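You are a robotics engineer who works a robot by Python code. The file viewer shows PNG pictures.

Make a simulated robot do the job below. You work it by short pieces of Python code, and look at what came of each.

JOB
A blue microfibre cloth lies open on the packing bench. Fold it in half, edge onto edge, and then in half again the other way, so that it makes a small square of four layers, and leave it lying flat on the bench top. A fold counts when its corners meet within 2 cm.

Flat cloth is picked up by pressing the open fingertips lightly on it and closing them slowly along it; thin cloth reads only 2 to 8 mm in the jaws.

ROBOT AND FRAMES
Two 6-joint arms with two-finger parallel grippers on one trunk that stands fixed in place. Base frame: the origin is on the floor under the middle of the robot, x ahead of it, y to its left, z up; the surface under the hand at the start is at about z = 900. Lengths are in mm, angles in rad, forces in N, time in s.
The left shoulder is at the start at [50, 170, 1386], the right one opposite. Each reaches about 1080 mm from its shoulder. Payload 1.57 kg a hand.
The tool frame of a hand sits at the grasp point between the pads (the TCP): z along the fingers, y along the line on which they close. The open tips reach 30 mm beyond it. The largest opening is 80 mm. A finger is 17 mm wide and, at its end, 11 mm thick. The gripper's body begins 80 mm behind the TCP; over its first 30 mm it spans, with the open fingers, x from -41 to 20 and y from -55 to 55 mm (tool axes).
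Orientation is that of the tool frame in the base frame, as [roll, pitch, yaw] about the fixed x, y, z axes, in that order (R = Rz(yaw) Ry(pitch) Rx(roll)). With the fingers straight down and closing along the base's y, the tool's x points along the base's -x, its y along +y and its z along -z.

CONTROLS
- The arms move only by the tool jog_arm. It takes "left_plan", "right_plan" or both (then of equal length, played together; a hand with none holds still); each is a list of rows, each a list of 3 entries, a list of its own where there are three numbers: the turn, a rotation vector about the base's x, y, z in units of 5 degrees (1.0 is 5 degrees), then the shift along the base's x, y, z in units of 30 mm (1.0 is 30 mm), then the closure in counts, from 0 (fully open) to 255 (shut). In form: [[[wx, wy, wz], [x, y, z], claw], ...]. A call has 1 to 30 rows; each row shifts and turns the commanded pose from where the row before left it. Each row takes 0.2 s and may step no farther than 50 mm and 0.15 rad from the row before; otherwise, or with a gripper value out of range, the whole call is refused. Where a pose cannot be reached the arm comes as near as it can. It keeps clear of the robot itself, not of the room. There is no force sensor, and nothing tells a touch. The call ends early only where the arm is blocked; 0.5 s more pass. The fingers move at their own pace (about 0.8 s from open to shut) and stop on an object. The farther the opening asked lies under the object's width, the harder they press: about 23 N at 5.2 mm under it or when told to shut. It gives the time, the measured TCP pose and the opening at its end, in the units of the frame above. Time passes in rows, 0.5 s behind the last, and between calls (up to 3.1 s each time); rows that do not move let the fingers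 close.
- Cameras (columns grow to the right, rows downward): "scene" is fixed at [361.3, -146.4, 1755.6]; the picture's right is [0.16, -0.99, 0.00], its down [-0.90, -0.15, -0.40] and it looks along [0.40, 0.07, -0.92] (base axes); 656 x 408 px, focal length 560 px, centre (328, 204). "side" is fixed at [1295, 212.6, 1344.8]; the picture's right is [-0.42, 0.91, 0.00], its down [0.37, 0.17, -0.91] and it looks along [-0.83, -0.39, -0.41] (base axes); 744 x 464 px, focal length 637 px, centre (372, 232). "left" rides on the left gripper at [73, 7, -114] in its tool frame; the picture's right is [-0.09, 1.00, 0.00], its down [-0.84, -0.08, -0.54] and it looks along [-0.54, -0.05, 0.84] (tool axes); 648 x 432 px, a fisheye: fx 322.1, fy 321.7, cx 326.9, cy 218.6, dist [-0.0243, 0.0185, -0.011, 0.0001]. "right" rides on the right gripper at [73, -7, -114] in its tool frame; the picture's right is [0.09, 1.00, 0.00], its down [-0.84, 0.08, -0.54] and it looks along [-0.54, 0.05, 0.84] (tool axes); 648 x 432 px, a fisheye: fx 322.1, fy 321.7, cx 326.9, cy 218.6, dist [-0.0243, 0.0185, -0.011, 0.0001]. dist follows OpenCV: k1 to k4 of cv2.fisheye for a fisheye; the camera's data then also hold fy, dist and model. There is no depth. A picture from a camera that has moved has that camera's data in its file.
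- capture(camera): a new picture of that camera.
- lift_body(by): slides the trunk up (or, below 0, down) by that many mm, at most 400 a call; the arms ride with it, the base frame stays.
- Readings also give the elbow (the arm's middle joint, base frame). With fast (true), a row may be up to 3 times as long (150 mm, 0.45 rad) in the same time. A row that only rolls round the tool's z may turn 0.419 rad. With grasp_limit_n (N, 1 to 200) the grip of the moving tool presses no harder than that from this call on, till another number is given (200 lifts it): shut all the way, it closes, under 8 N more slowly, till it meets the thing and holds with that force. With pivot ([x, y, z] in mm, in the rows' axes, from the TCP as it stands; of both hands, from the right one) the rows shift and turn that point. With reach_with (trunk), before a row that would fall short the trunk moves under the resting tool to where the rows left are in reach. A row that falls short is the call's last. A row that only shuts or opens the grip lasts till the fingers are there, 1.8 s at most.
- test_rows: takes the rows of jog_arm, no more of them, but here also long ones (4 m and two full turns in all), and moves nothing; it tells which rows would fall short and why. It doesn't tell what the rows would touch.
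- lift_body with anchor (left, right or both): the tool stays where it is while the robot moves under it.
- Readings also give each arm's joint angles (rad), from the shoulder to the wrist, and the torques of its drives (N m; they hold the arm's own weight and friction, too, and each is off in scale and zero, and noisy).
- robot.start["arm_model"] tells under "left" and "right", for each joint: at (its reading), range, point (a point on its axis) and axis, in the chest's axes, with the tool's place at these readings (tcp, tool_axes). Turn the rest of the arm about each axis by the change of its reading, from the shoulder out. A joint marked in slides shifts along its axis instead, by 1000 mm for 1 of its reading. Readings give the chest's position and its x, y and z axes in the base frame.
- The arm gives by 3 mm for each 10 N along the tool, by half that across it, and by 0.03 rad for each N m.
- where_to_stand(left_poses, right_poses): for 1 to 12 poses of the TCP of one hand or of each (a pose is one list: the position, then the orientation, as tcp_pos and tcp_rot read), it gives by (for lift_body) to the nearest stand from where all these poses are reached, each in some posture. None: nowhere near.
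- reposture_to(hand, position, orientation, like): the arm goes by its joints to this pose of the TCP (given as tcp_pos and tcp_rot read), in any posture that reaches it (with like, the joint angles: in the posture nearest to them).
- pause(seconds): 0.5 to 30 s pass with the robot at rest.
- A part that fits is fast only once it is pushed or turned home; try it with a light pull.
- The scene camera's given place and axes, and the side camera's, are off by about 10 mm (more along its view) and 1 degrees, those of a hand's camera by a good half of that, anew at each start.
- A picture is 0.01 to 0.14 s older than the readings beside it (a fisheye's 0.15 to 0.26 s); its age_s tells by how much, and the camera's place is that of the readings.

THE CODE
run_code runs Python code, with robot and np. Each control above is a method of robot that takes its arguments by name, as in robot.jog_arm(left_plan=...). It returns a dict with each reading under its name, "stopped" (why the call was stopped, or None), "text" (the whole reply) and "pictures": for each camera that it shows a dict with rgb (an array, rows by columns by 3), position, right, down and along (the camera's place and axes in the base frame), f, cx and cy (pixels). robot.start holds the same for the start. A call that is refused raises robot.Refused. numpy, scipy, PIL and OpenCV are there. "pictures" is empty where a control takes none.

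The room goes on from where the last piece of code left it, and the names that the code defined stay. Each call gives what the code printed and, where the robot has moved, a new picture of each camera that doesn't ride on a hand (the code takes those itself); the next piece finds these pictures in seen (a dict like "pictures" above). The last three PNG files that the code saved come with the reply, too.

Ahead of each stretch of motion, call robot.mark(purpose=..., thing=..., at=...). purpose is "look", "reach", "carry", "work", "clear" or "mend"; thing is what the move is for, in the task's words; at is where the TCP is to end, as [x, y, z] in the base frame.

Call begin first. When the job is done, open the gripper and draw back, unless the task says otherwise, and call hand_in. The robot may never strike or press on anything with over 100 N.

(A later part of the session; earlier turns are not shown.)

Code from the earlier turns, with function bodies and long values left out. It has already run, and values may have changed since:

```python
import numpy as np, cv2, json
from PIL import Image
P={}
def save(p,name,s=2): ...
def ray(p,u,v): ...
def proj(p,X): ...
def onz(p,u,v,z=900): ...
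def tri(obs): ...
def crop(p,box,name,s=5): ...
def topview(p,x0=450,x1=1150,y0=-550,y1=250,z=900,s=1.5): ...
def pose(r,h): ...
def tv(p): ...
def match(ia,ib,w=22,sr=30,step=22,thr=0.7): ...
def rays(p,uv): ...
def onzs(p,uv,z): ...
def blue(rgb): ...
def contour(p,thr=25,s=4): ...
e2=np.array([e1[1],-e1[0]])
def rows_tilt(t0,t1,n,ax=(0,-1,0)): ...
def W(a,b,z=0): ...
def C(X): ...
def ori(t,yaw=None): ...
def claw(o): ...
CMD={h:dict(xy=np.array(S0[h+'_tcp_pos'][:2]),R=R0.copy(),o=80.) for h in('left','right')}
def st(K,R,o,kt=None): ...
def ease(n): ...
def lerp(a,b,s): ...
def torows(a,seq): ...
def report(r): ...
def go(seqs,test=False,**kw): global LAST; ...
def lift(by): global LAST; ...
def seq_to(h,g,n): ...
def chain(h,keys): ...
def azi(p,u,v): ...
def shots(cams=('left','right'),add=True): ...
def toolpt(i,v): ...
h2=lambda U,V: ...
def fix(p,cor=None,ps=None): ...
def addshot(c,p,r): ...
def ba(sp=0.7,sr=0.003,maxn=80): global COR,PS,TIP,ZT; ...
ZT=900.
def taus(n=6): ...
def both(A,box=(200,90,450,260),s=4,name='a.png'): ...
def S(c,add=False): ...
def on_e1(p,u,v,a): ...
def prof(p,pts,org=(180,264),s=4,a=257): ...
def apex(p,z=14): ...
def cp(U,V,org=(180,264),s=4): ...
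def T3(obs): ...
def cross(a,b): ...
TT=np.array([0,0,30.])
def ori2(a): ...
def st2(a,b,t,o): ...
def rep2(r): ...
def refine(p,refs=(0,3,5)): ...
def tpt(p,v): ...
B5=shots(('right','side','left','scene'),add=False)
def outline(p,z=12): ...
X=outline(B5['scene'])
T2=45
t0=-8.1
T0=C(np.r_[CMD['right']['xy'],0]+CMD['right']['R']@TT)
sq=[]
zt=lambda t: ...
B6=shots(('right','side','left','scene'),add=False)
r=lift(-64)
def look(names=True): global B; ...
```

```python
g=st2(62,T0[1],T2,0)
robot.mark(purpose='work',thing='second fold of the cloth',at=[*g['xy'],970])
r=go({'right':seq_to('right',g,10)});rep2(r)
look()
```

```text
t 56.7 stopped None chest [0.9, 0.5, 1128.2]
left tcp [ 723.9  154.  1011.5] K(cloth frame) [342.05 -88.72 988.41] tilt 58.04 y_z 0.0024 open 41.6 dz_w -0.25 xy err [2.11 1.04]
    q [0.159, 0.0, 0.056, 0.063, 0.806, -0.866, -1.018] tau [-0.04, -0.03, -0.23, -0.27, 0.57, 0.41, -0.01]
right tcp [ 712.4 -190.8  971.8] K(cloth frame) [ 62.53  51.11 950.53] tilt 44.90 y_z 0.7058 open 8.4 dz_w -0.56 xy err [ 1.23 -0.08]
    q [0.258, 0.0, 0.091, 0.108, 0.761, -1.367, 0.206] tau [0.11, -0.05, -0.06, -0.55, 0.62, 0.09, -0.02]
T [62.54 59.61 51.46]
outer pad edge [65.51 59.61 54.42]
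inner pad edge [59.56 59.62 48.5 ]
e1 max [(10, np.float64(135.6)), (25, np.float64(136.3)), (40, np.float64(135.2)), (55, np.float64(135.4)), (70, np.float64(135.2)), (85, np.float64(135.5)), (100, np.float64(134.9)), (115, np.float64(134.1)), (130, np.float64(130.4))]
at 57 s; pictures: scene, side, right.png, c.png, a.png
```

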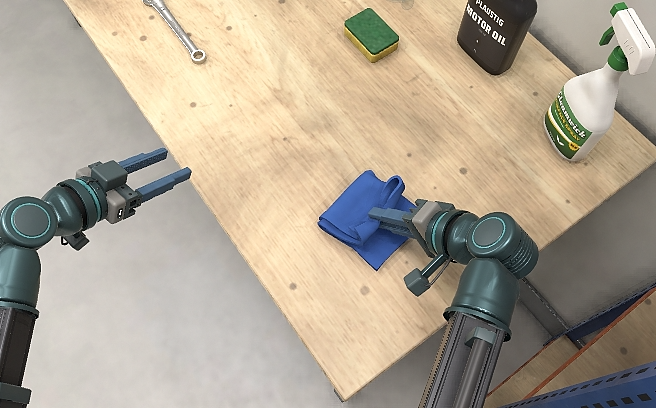

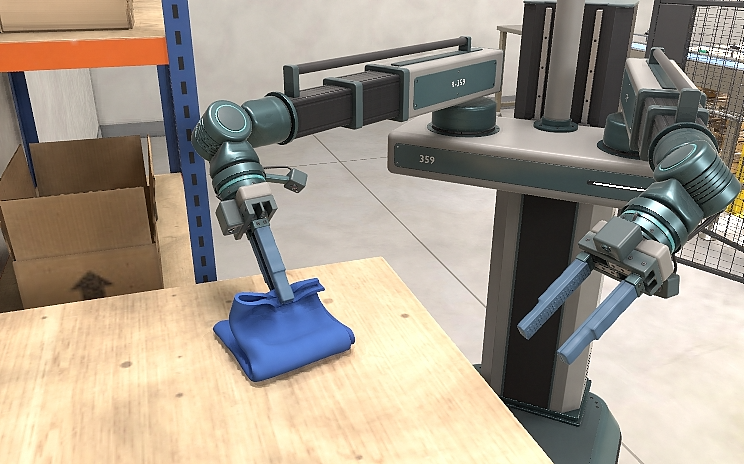

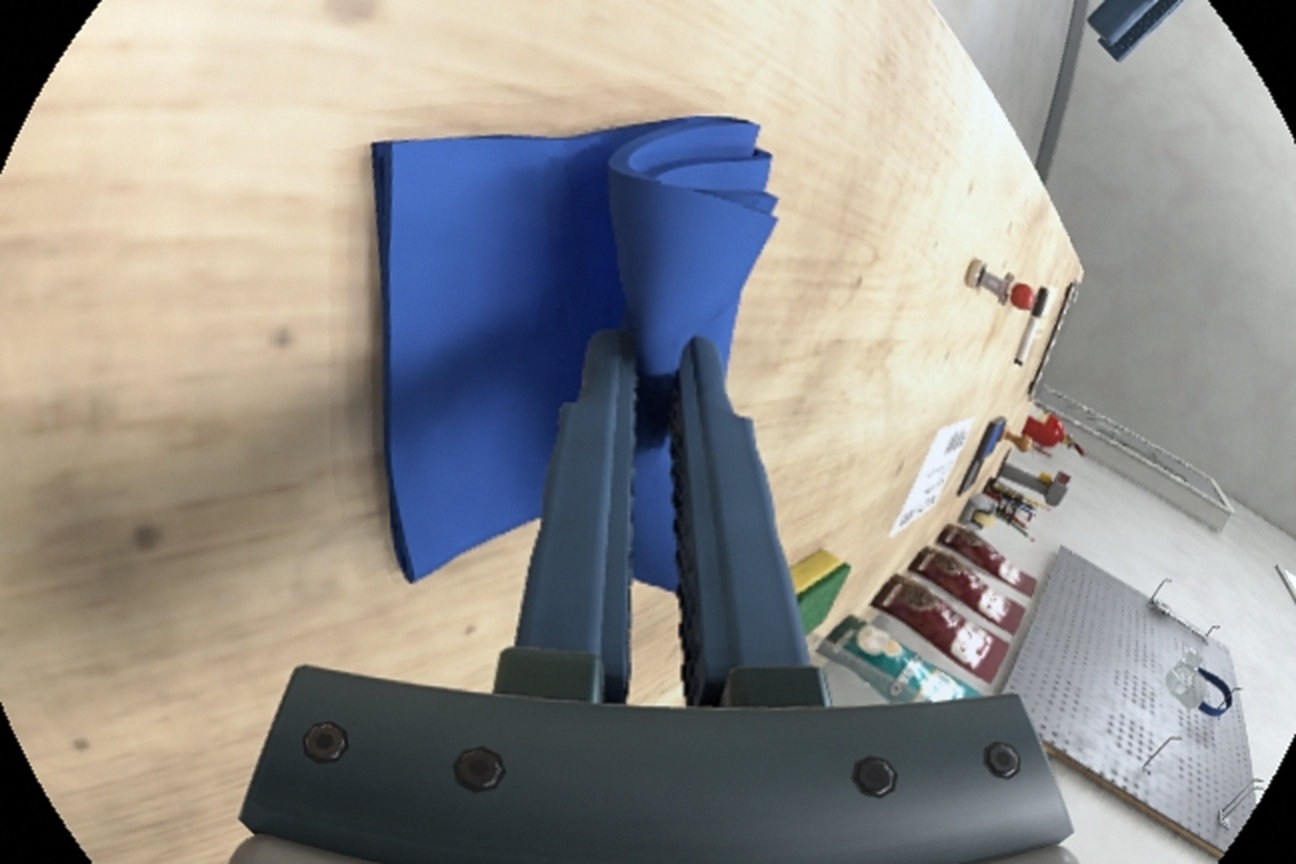

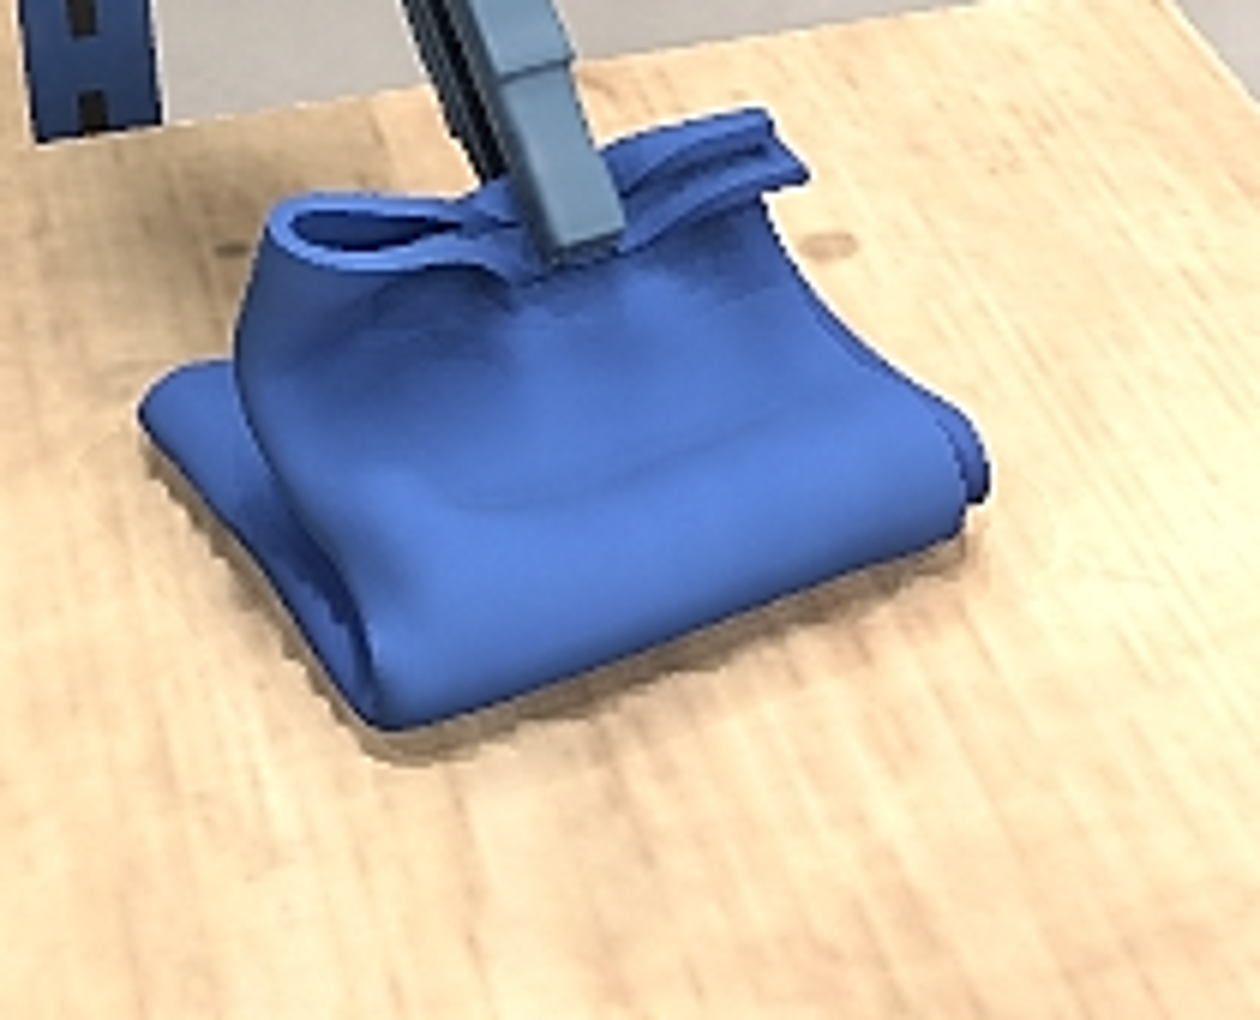

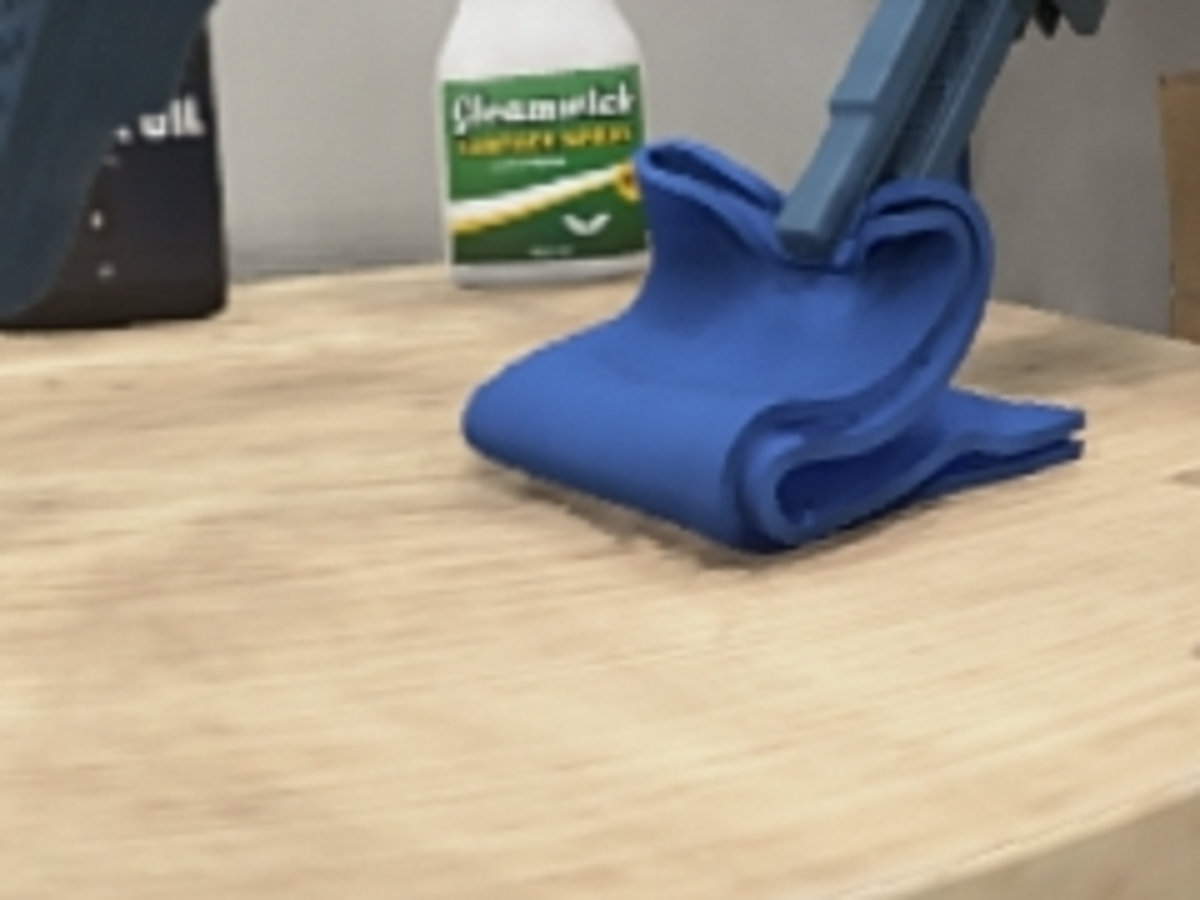

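```python
robot.mark(purpose='work',thing='second fold of the cloth',at=[*g['xy'],959])
r=lift(-12);rep2(r)
look()
```

```text
t 57.7 stopped None chest [1.1, 0.6, 1117.2]
left tcp [722.5 155.3 999.6] K(cloth frame) [342.46 -90.52 976.57] tilt 58.21 y_z 0.0029 open 41.6 dz_w -1.71 xy err [0.71 2.34]
    q [0.159, 0.0, 0.056, 0.063, 0.808, -0.866, -1.019] tau [0.21, -0.02, -0.2, -0.22, 0.52, 0.39, 0.01]
right tcp [ 711.  -190.6  960.2] K(cloth frame) [ 61.93  49.81 938.89] tilt 44.78 y_z 0.7044 open 8.4 dz_w -0.85 xy err [-0.17  0.12]
    q [0.258, 0.0, 0.091, 0.108, 0.759, -1.367, 0.206] tau [-0.42, -0.05, 0.16, 0.29, 0.53, 0.14, 0.04]
T [61.94 58.31 39.82]
outer pad edge [64.92 58.31 42.78]
inner pad edge [58.96 58.32 36.86]
e1 max [(10, np.float64(135.9)), (25, np.float64(136.6)), (40, np.float64(135.8)), (55, np.float64(135.5)), (70, np.float64(135.8)), (85, np.float64(135.6)), (100, np.float64(135.0)), (115, np.float64(134.1)), (130, np.float64(131.1))]
at 58 s; pictures: scene, side, right.png, c.png, a.png
```

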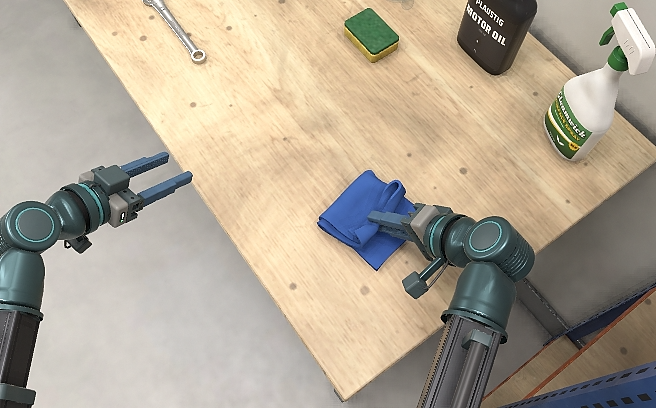

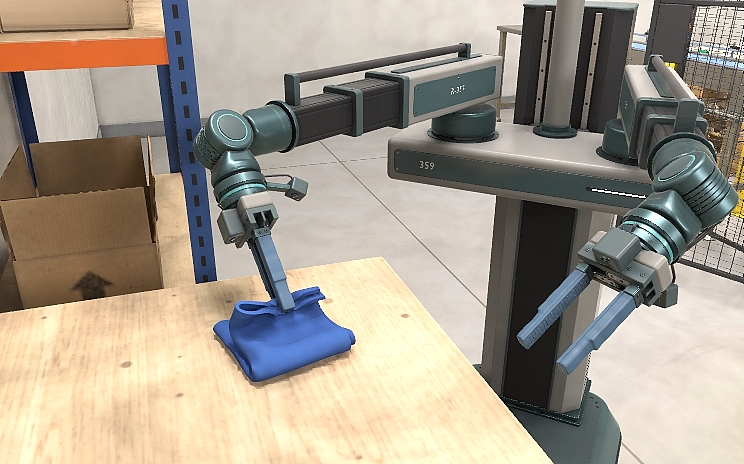

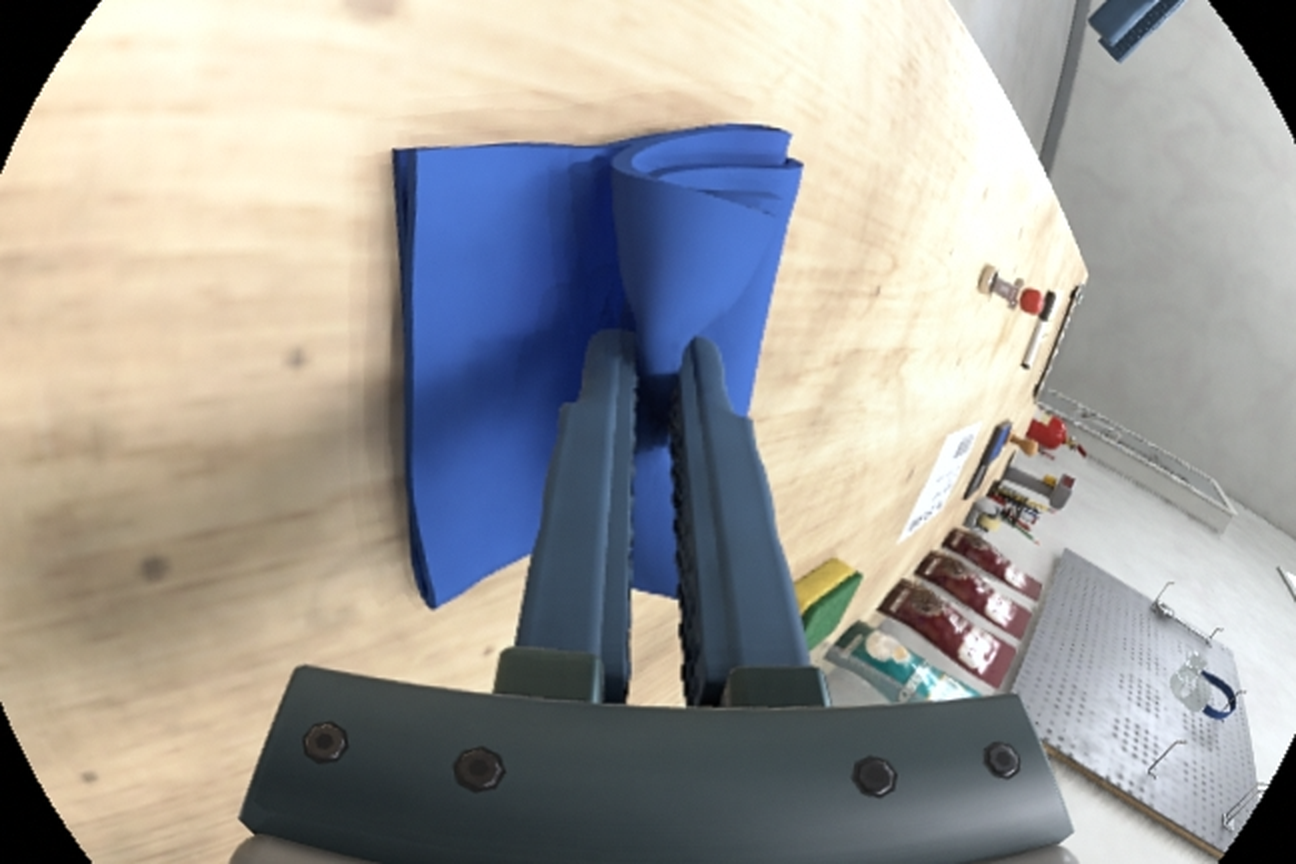

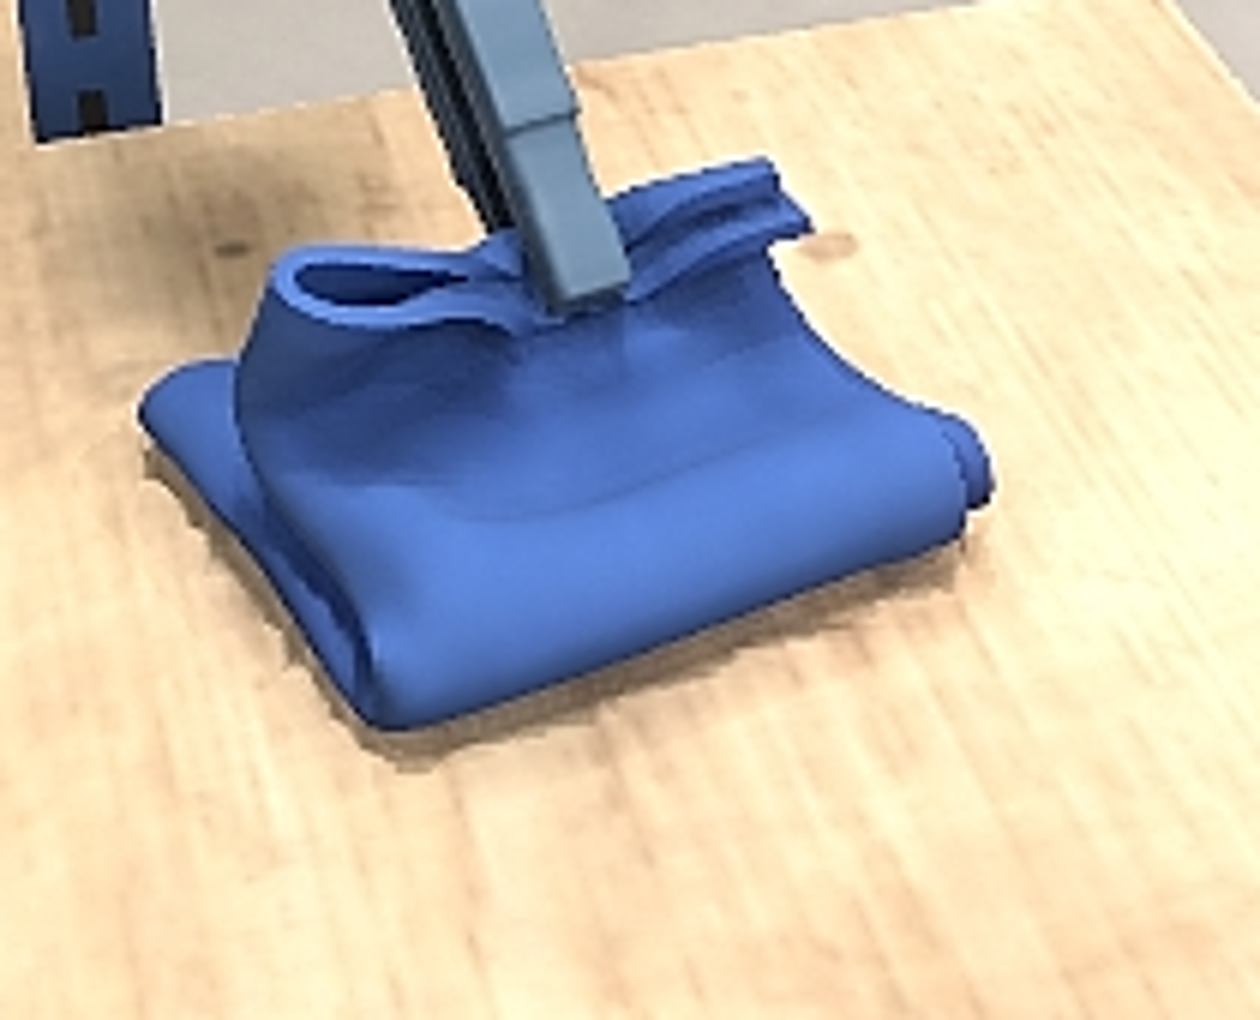

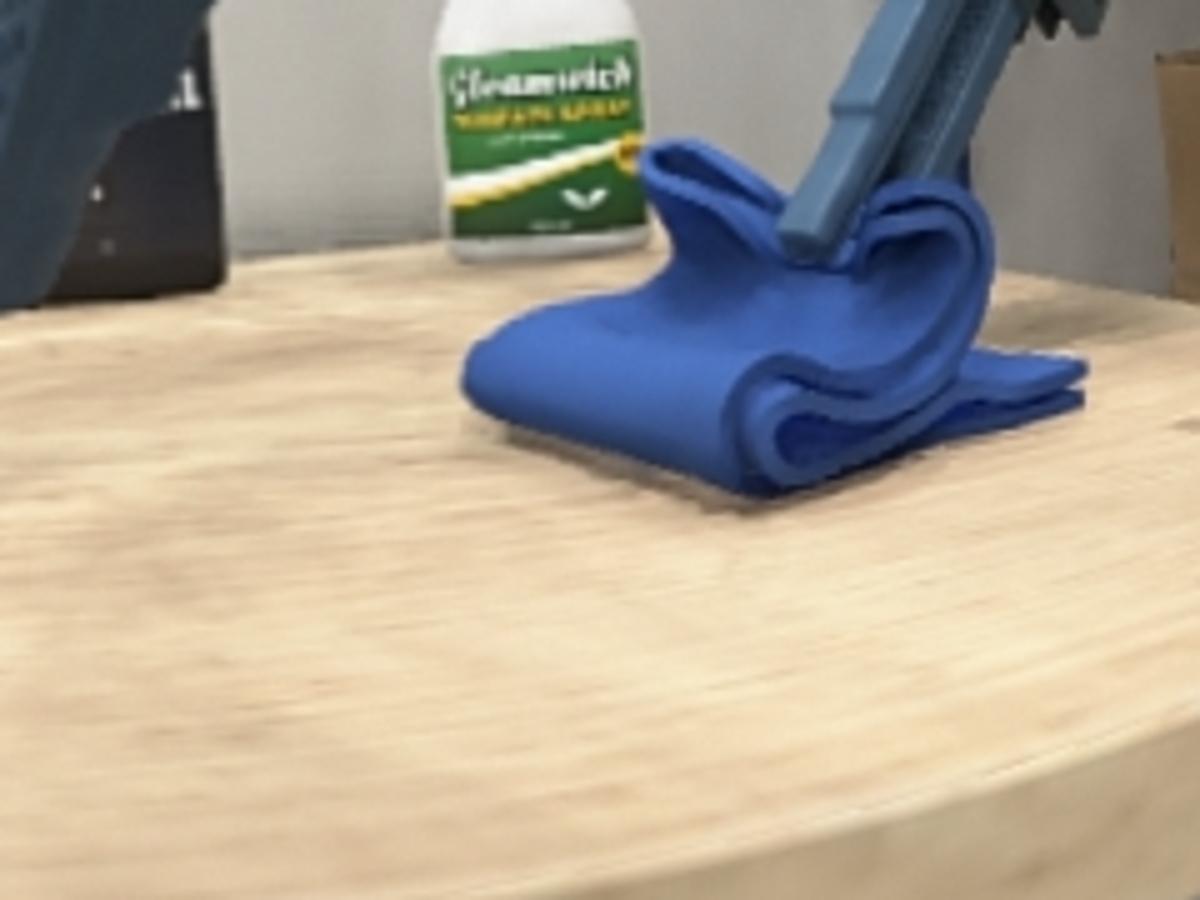

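```python
q=[st2(62,T0[1],T2,o) for o in (16,24,32,40,40)]
q+=[st2(62-66*s,T0[1],T2,40) for s in ease(10)]
robot.mark(purpose='clear',thing='short edge of the cloth',at=[*q[-1]['xy'],959])
r=go({'right':q});rep2(r)
look()
```

```text
t 66.8 stopped None chest [1.1, 0.5, 1117.2]
left tcp [722.5 155.2 999.5] K(cloth frame) [342.38 -90.47 976.47] tilt 58.21 y_z 0.0029 open 41.6 dz_w -1.81 xy err [0.71 2.24]
    q [0.159, 0.0, 0.056, 0.063, 0.808, -0.866, -1.019] tau [-0.04, -0.05, 0.22, -0.06, 0.57, 0.41, -0.01]
right tcp [ 677.5 -246.   959.6] K(cloth frame) [ -2.8   49.92 938.31] tilt 44.78 y_z 0.7044 open 40.2 dz_w -1.45 xy err [0.61 1.12]
    q [0.365, 0.0, 0.084, 0.101, 0.773, -1.443, 0.129] tau [-0.15, -0.05, 0.05, 0.23, 0.52, 0.02, 0.06]
T [-2.8  58.42 39.22]
outer pad edge [11.47 58.44 53.38]
inner pad edge [-17.07  58.4   25.06]
e1 max [(10, np.float64(135.9)), (25, np.float64(136.6)), (40, np.float64(135.7)), (55, np.float64(135.5)), (70, np.float64(134.9)), (85, np.float64(134.9)), (100, np.float64(134.7)), (115, np.float64(133.5)), (130, np.float64(131.1))]
at 67 s; pictures: scene, side, right.png, c.png, a.png
```

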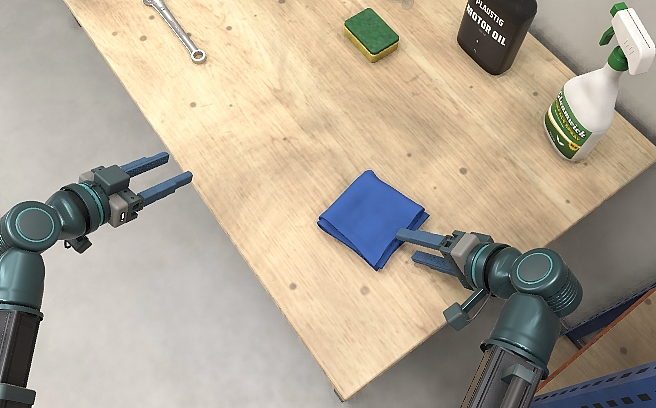

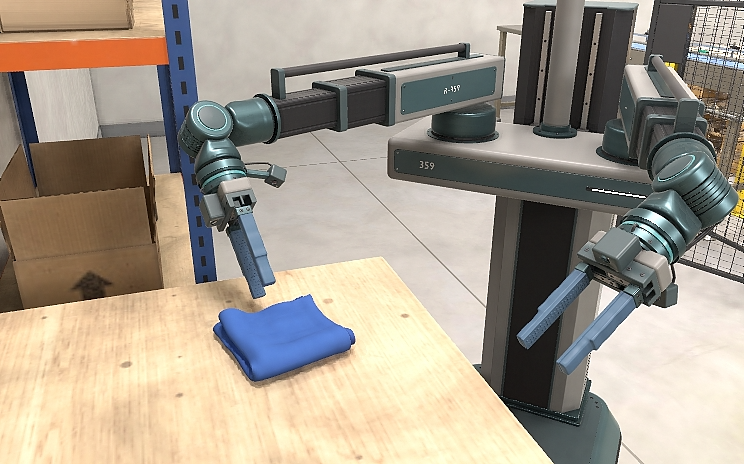

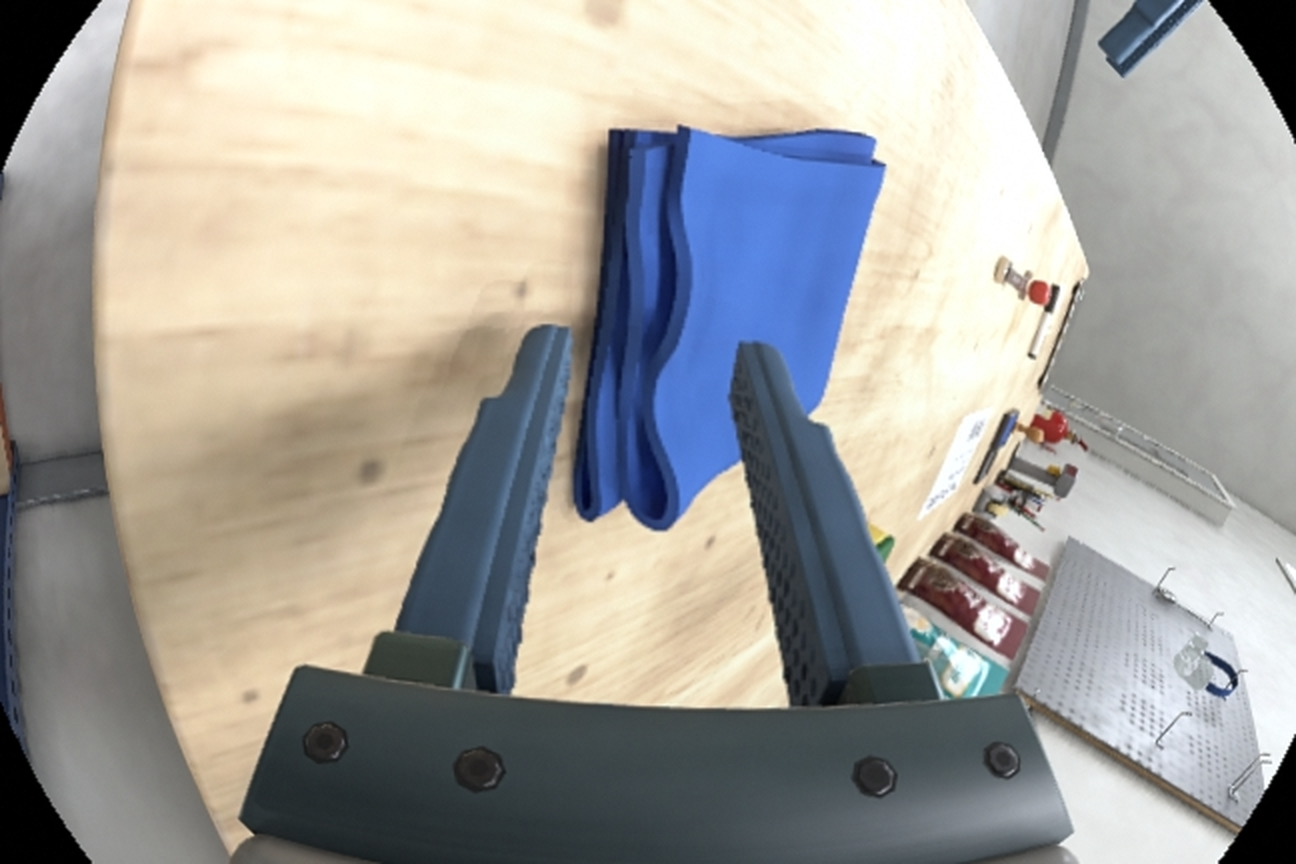

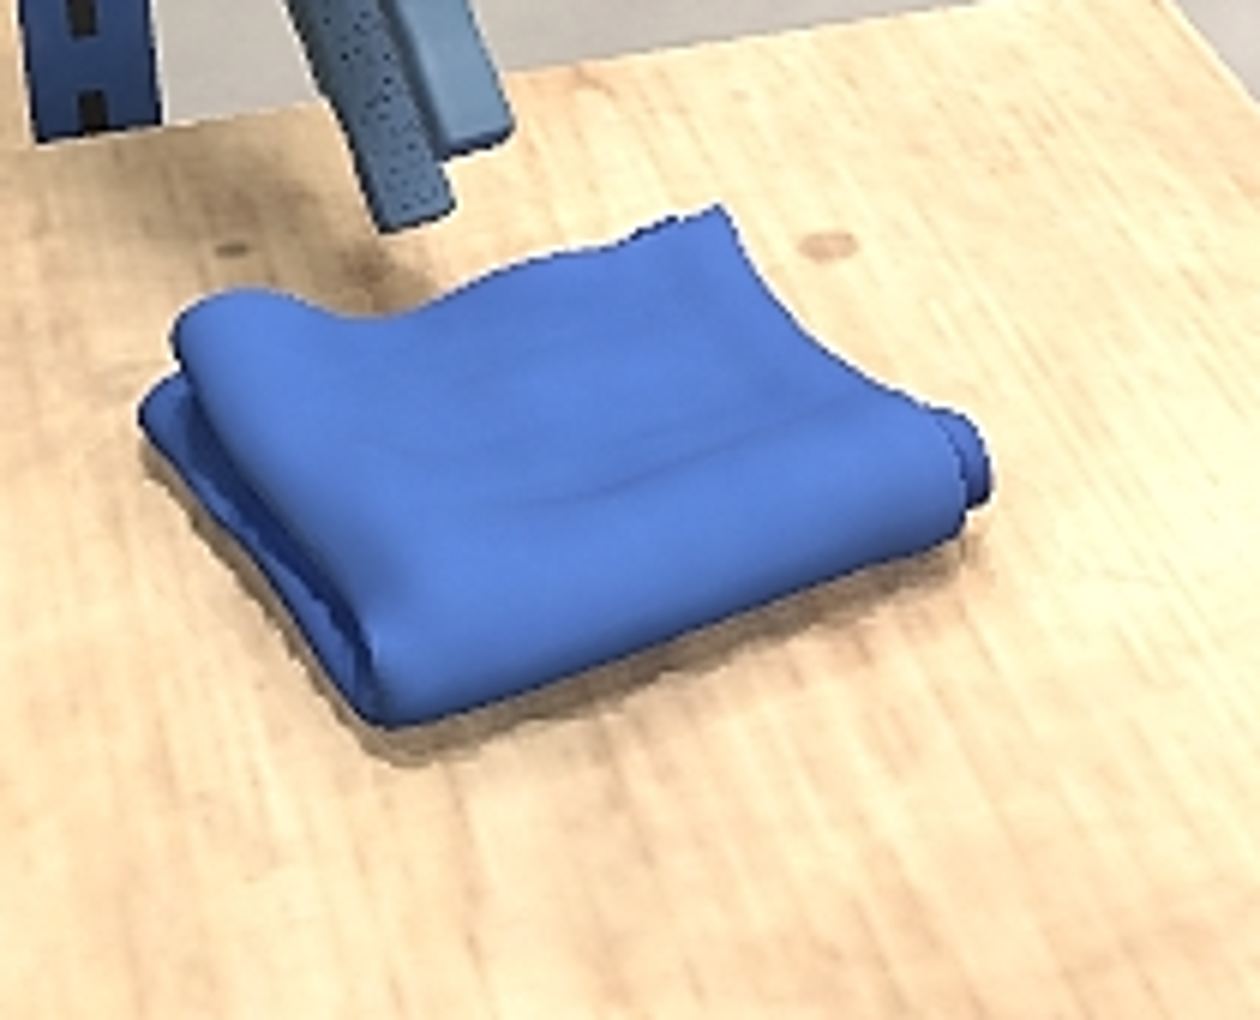

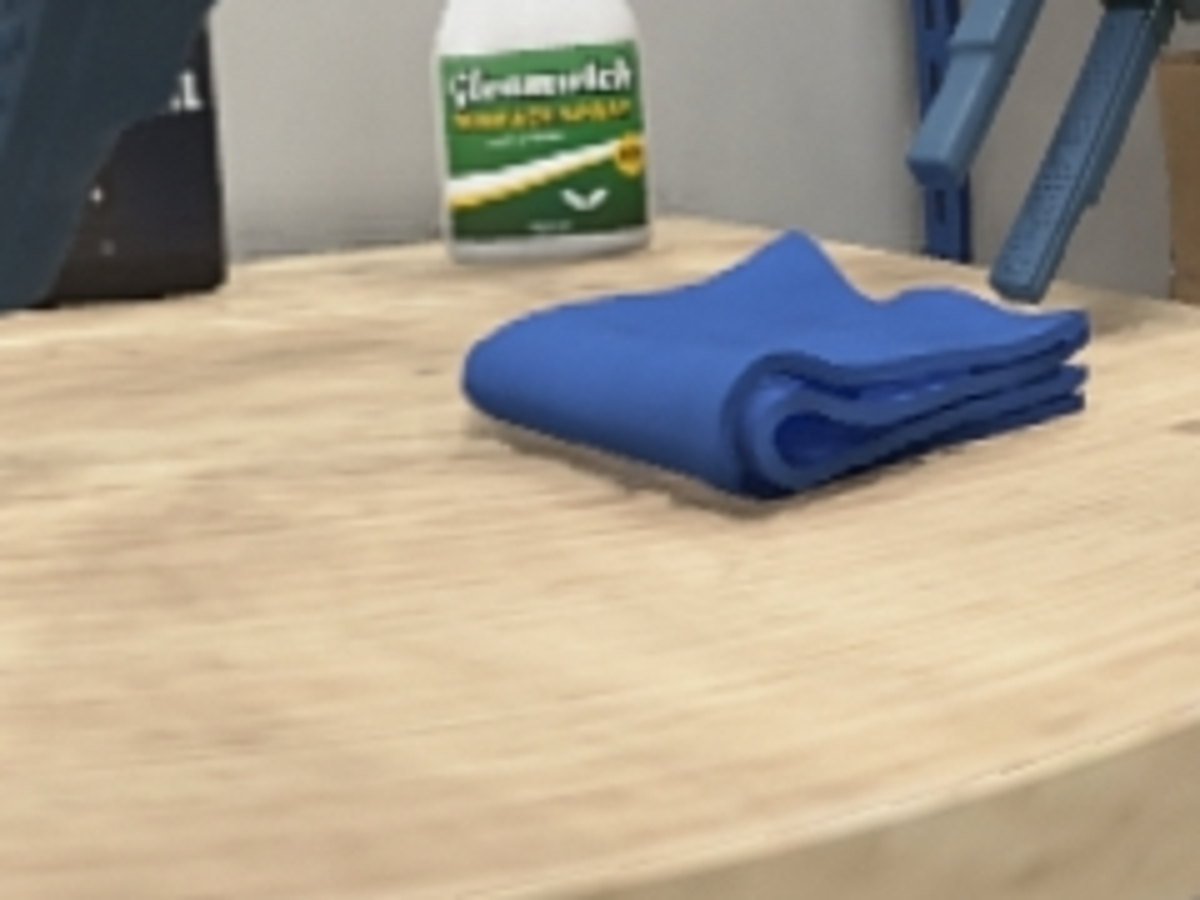

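```python
B=shots(('right','left'));B.update(shots(('side','scene'),add=False))
refine(B['right']);refine(B['left'],refs=(0,2,4))
crop(B['right'],(280,45,380,125),'a.png',12)
crop(B['left'],(30,140,110,200),'b.png',14)
crop(B['scene'],(305,160,445,280),'c.png',9)
```

```text
refine 196 [-0.77 -1.3   1.23] [ 2.   -2.46 -1.26] 0.4
refine 465 [ 0.19 -0.42 -1.98] [-0.58  0.44 -0.92] 0.3
at 67 s; pictures: a.png, b.png, c.png
```

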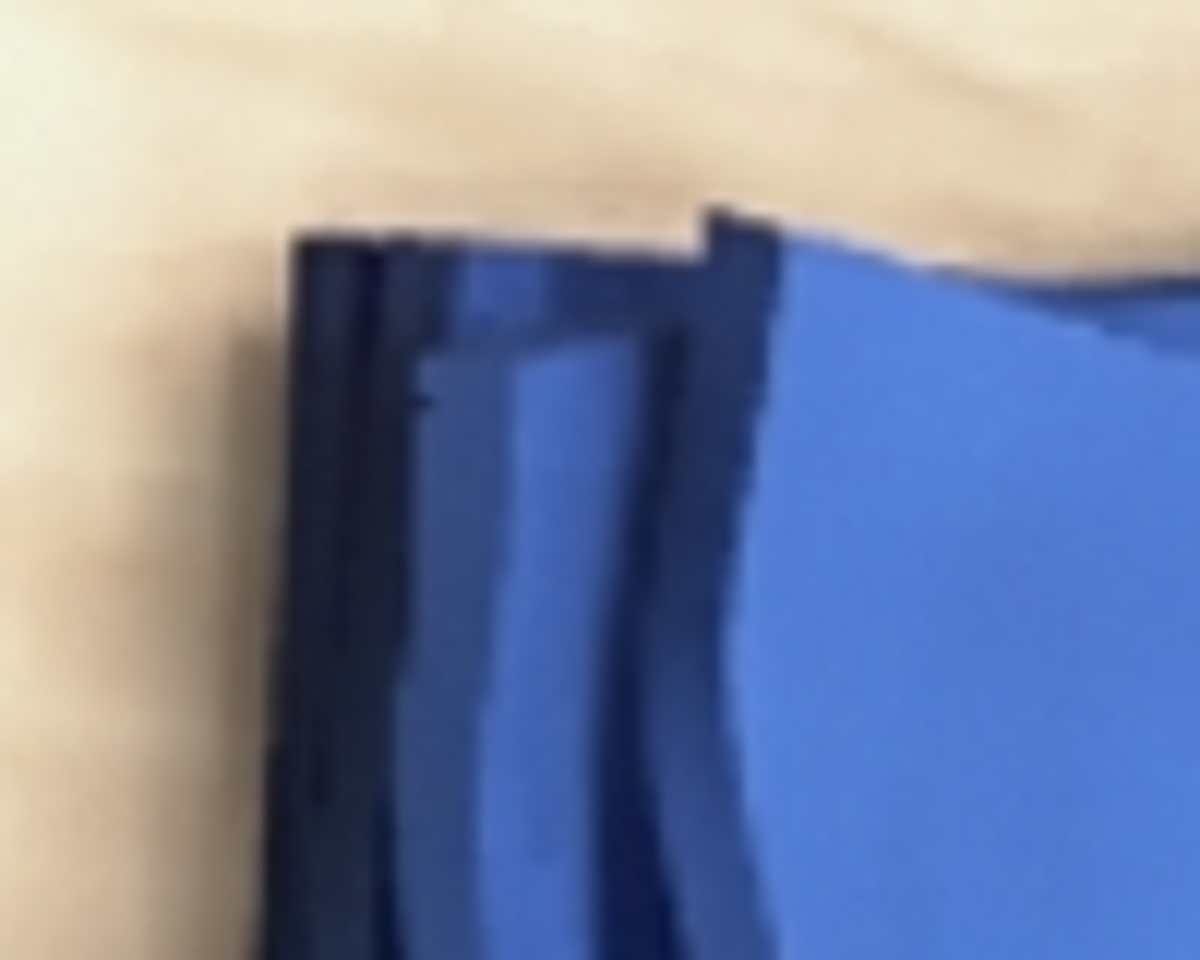

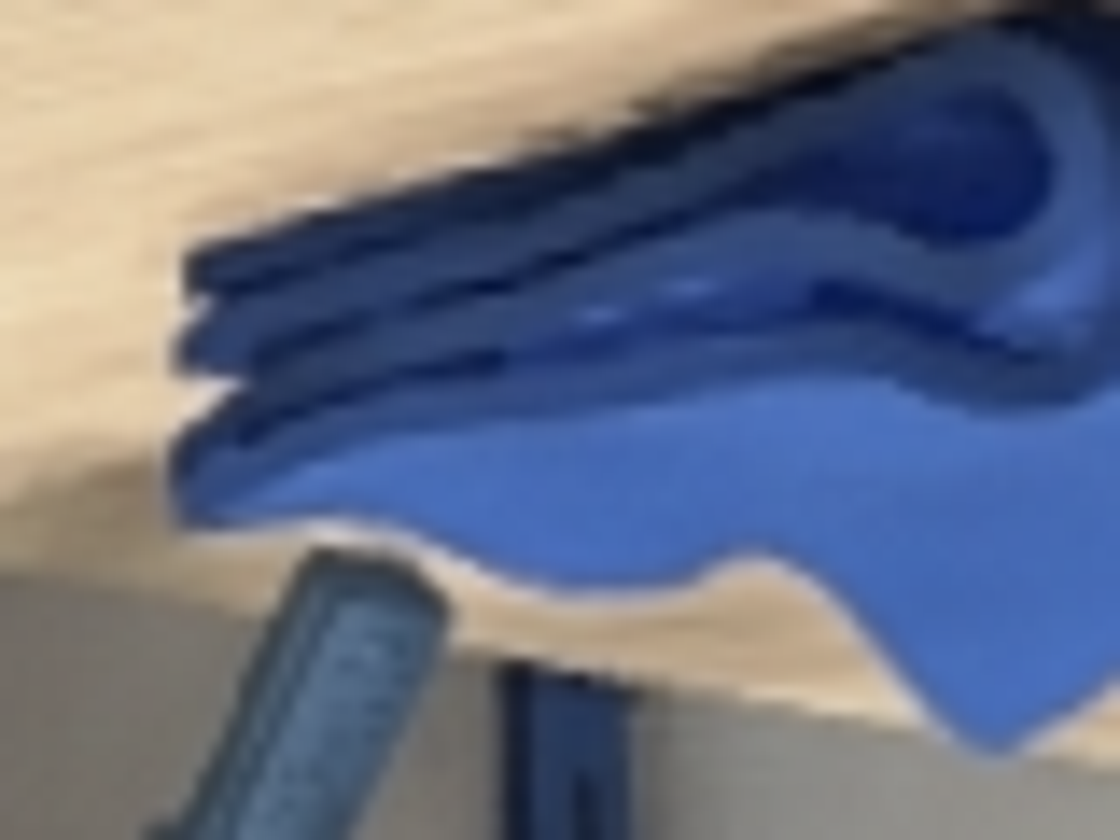

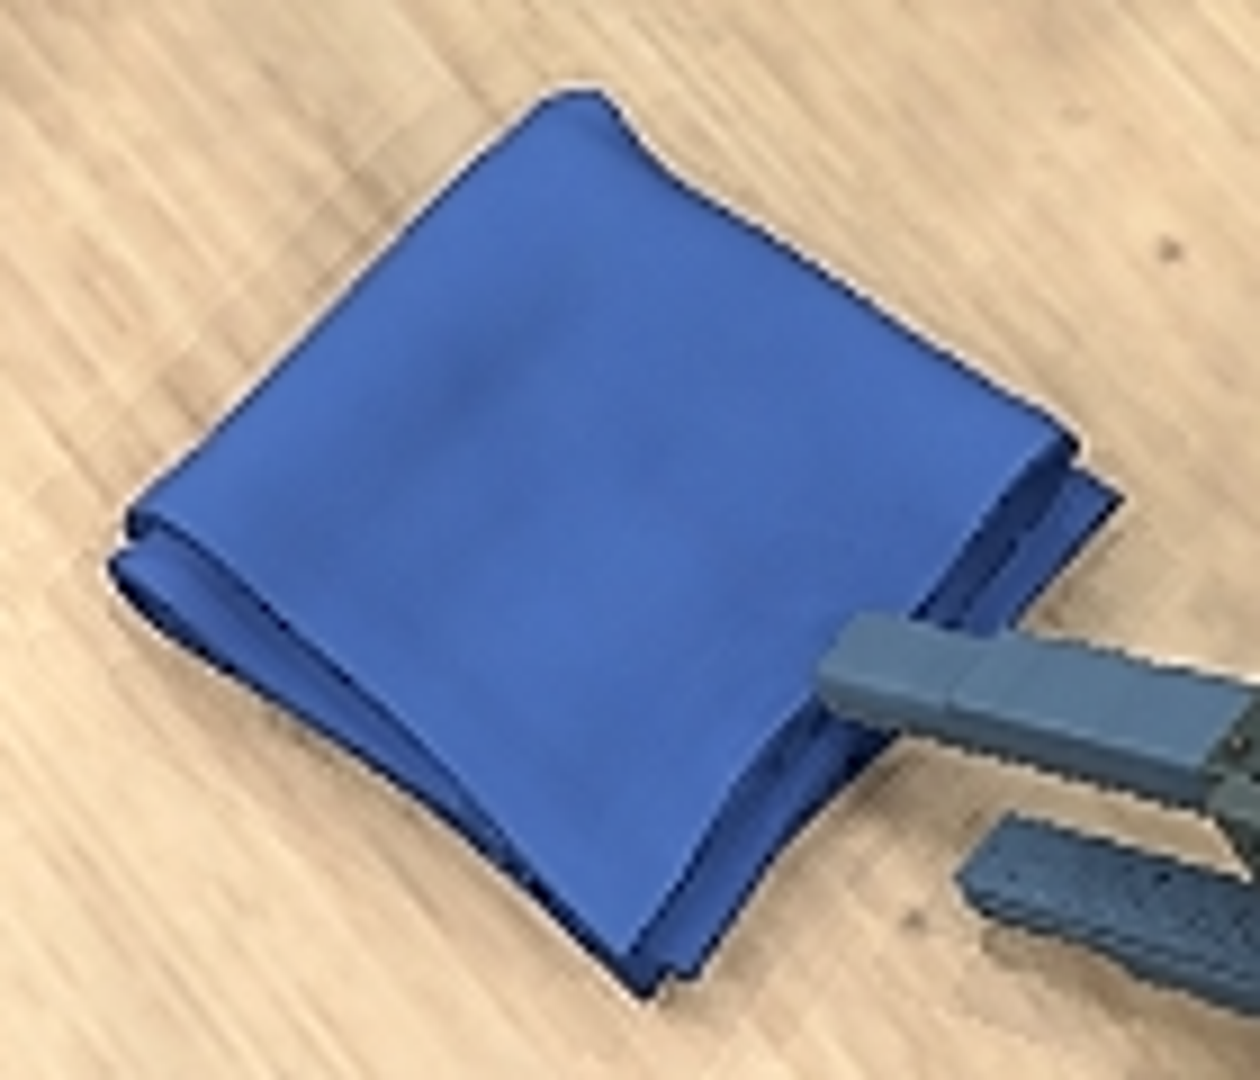

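```python
fr,fl,fs,fd=[fix(B[k]) for k in('right','left','scene','side')]
a_=lambda U,V:cp(U,V,(280,45),12); b_=lambda U,V:cp(U,V,(30,140),14); c_=lambda U,V:cp(U,V,(305,160),9); d_=lambda U,V:cp(U,V,(190,260),6)
Q={'N':T3([(fr,*a_(320,235)),(fl,*b_(185,278))]),
'R':T3([(fr,*a_(420,240)),(fl,*b_(175,352))]),
'F':T3([(fr,*a_(468,355)),(fs,*c_(688,975)),(fd,*d_(672,226))]),
'L':T3([(fr,*a_(742,215)),(fl,*b_(172,495)),(fs,*c_(630,960)),(fd,*d_(720,213))])}
for k,v in Q.items(): print(k,v)
ks=list(Q)
for i in range(4):
    for j in range(i): d=Q[ks[i]][0]-Q[ks[j]][0];print(ks[i],ks[j],'xy %.1f  3d %.1f'%(np.hypot(*d[:2]),np.linalg.norm(d)))
print('crease end low',T3([(fr,*h2(590,520)),(fs,*c_(1122,497)),(fd,*d_(140,410))]))
print('crease end up',T3([(fr,*h2(660,529)),(fs,*c_(1077,443)),(fd,*d_(173,330))]))
print('crease top',T3([(fr,*h2(678,490)),(fl,*b_(1000,755)),(fd,*d_(245,289))]))
```

```text
N (array([11.52,  5.57,  3.  ]), [0.2, 0.2])
R (array([11.38,  4.88,  9.59]), [0.1, 0.1])
F (array([ 6.92,  9.33, 17.61]), [0.5, 0.3, 0.3])
L (array([15.93,  2.26, 23.39]), [0.8, 0.6, 1.3, 0.4])
R N xy 0.7  3d 6.6
F N xy 5.9  3d 15.8
F R xy 6.3  3d 10.2
L N xy 5.5  3d 21.1
L R xy 5.2  3d 14.8
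L F xy 11.5  3d 12.8
crease end low (array([  4.24, 134.57,  10.49]), [0.7, 0.8, 0.4])
crease end up (array([ 14.03, 128.18,  33.4 ]), [1.3, 1.2, 0.8])
crease top (array([ 18.98, 113.55,  39.09]), [3.1, 2.3, 1.2])
at 67 s; pictures: none, as the robot has not moved
```

```python
def hz(p,u,v,ab):
    o,d=ray(p,u,v);t=np.linalg.norm((W(*ab)-o)[:2])/np.linalg.norm(d[:2]);X=C(o+d*t);X[2]-=ZT;return X
print('tube end top',hz(fl,*b_(1000,755),(17,122)))
la=lambda U,V:(20+(1200-U)/5-.5,60+(900-V)/5-.5)
print('loop top near',on_e1(fl,*la(785,352),117)-[0,0,ZT],'loop top far',on_e1(fl,*la(540,310),117)-[0,0,ZT])
print('valley',hz(fl,*la(860,370),(85,10)))
print('side: tube top',on_e1(fd,*d_(245,289),16)-[0,0,ZT],'dip',on_e1(fd,*d_(380,318),17)-[0,0,ZT],'bump',on_e1(fd,*d_(540,256),17)-[0,0,ZT])
```

```text
tube end top [ 15.04 120.21  39.88]
loop top near [117.    12.39  31.99] loop top far [117.   112.48  31.64]
valley [90.09 15.18 23.33]
side: tube top [ 16.   113.2   38.61] dip [17.   84.57 22.83] bump [17.   46.76 26.29]
at 67 s; pictures: none, as the robot has not moved
```

```python
g=st2(10,-5,T2,80)
robot.mark(purpose='clear',thing='folded cloth',at=[*g['xy'],1100])
r=lift(140)
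gl=dict(CMD['left'],xy=CMD['left']['xy']-30*e2,o=80)
r=go({'right':seq_to('right',g,7),'left':seq_to('left',gl,7)})
B=shots(('side','scene'),add=False)
crop(B['scene'],(305,160,445,280),'c.png',6);crop(B['side'],(190,260,400,430),'b.png',4)
s0=P['scene']['rgb'];save(np.hstack([s0,B['scene']['rgb']]),'a.png',1)
```

```text
t 68.9 stopped None chest [1.7, 0.4, 1256.7]
left tcp [ 723.3  154.1 1138.2] K(cloth frame) [ 341.79  -89.28 1115.11] tilt 58.04 y_z 0.0019 open 41.6 dz_w -2.05 xy err [1.51 1.14]
    q [0.159, 0.0, 0.056, 0.063, 0.806, -0.866, -1.018] tau [0.14, -0.04, -0.41, -0.38, 0.67, 0.46, -0.04]
right tcp [ 679.1 -246.8 1099.6] K(cloth frame) [  -2.57   51.7  1078.4 ] tilt 45.01 y_z 0.7072 open 40.2 dz_w -1.57 xy err [2.21 0.32]
    q [0.365, 0.0, 0.084, 0.101, 0.775, -1.443, 0.129] tau [0.31, -0.06, -0.28, -0.35, 0.65, 0.05, -0.02]
t 70.6 stopped None chest [1.4, 0.5, 1256.7]
left tcp [ 697.7  171.4 1140.7] K(cloth frame) [ 343.25 -120.14 1117.61] tilt 58.04 y_z 0.0014 open 79.8 dz_w 0.45 xy err [1.55 2.86]
    q [0.197, 0.0, 0.045, 0.051, 0.827, -0.895, -1.051] tau [0.2, -0.03, 0.19, 0.22, 0.53, 0.33, 0.03]
right tcp [ 630.6 -202.1 1099.1] K(cloth frame) [  10.46  -12.96 1077.92] tilt 45.01 y_z 0.7072 open 80.3 dz_w -2.07 xy err [0.7  0.09]
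    q [0.318, 0.0, 0.054, 0.072, 0.771, -1.41, 0.166] tau [-0.29, -0.05, 0.06, 0.28, 0.59, 0.06, 0.01]
at 71 s; pictures: scene, side, c.png, b.png, a.png
```

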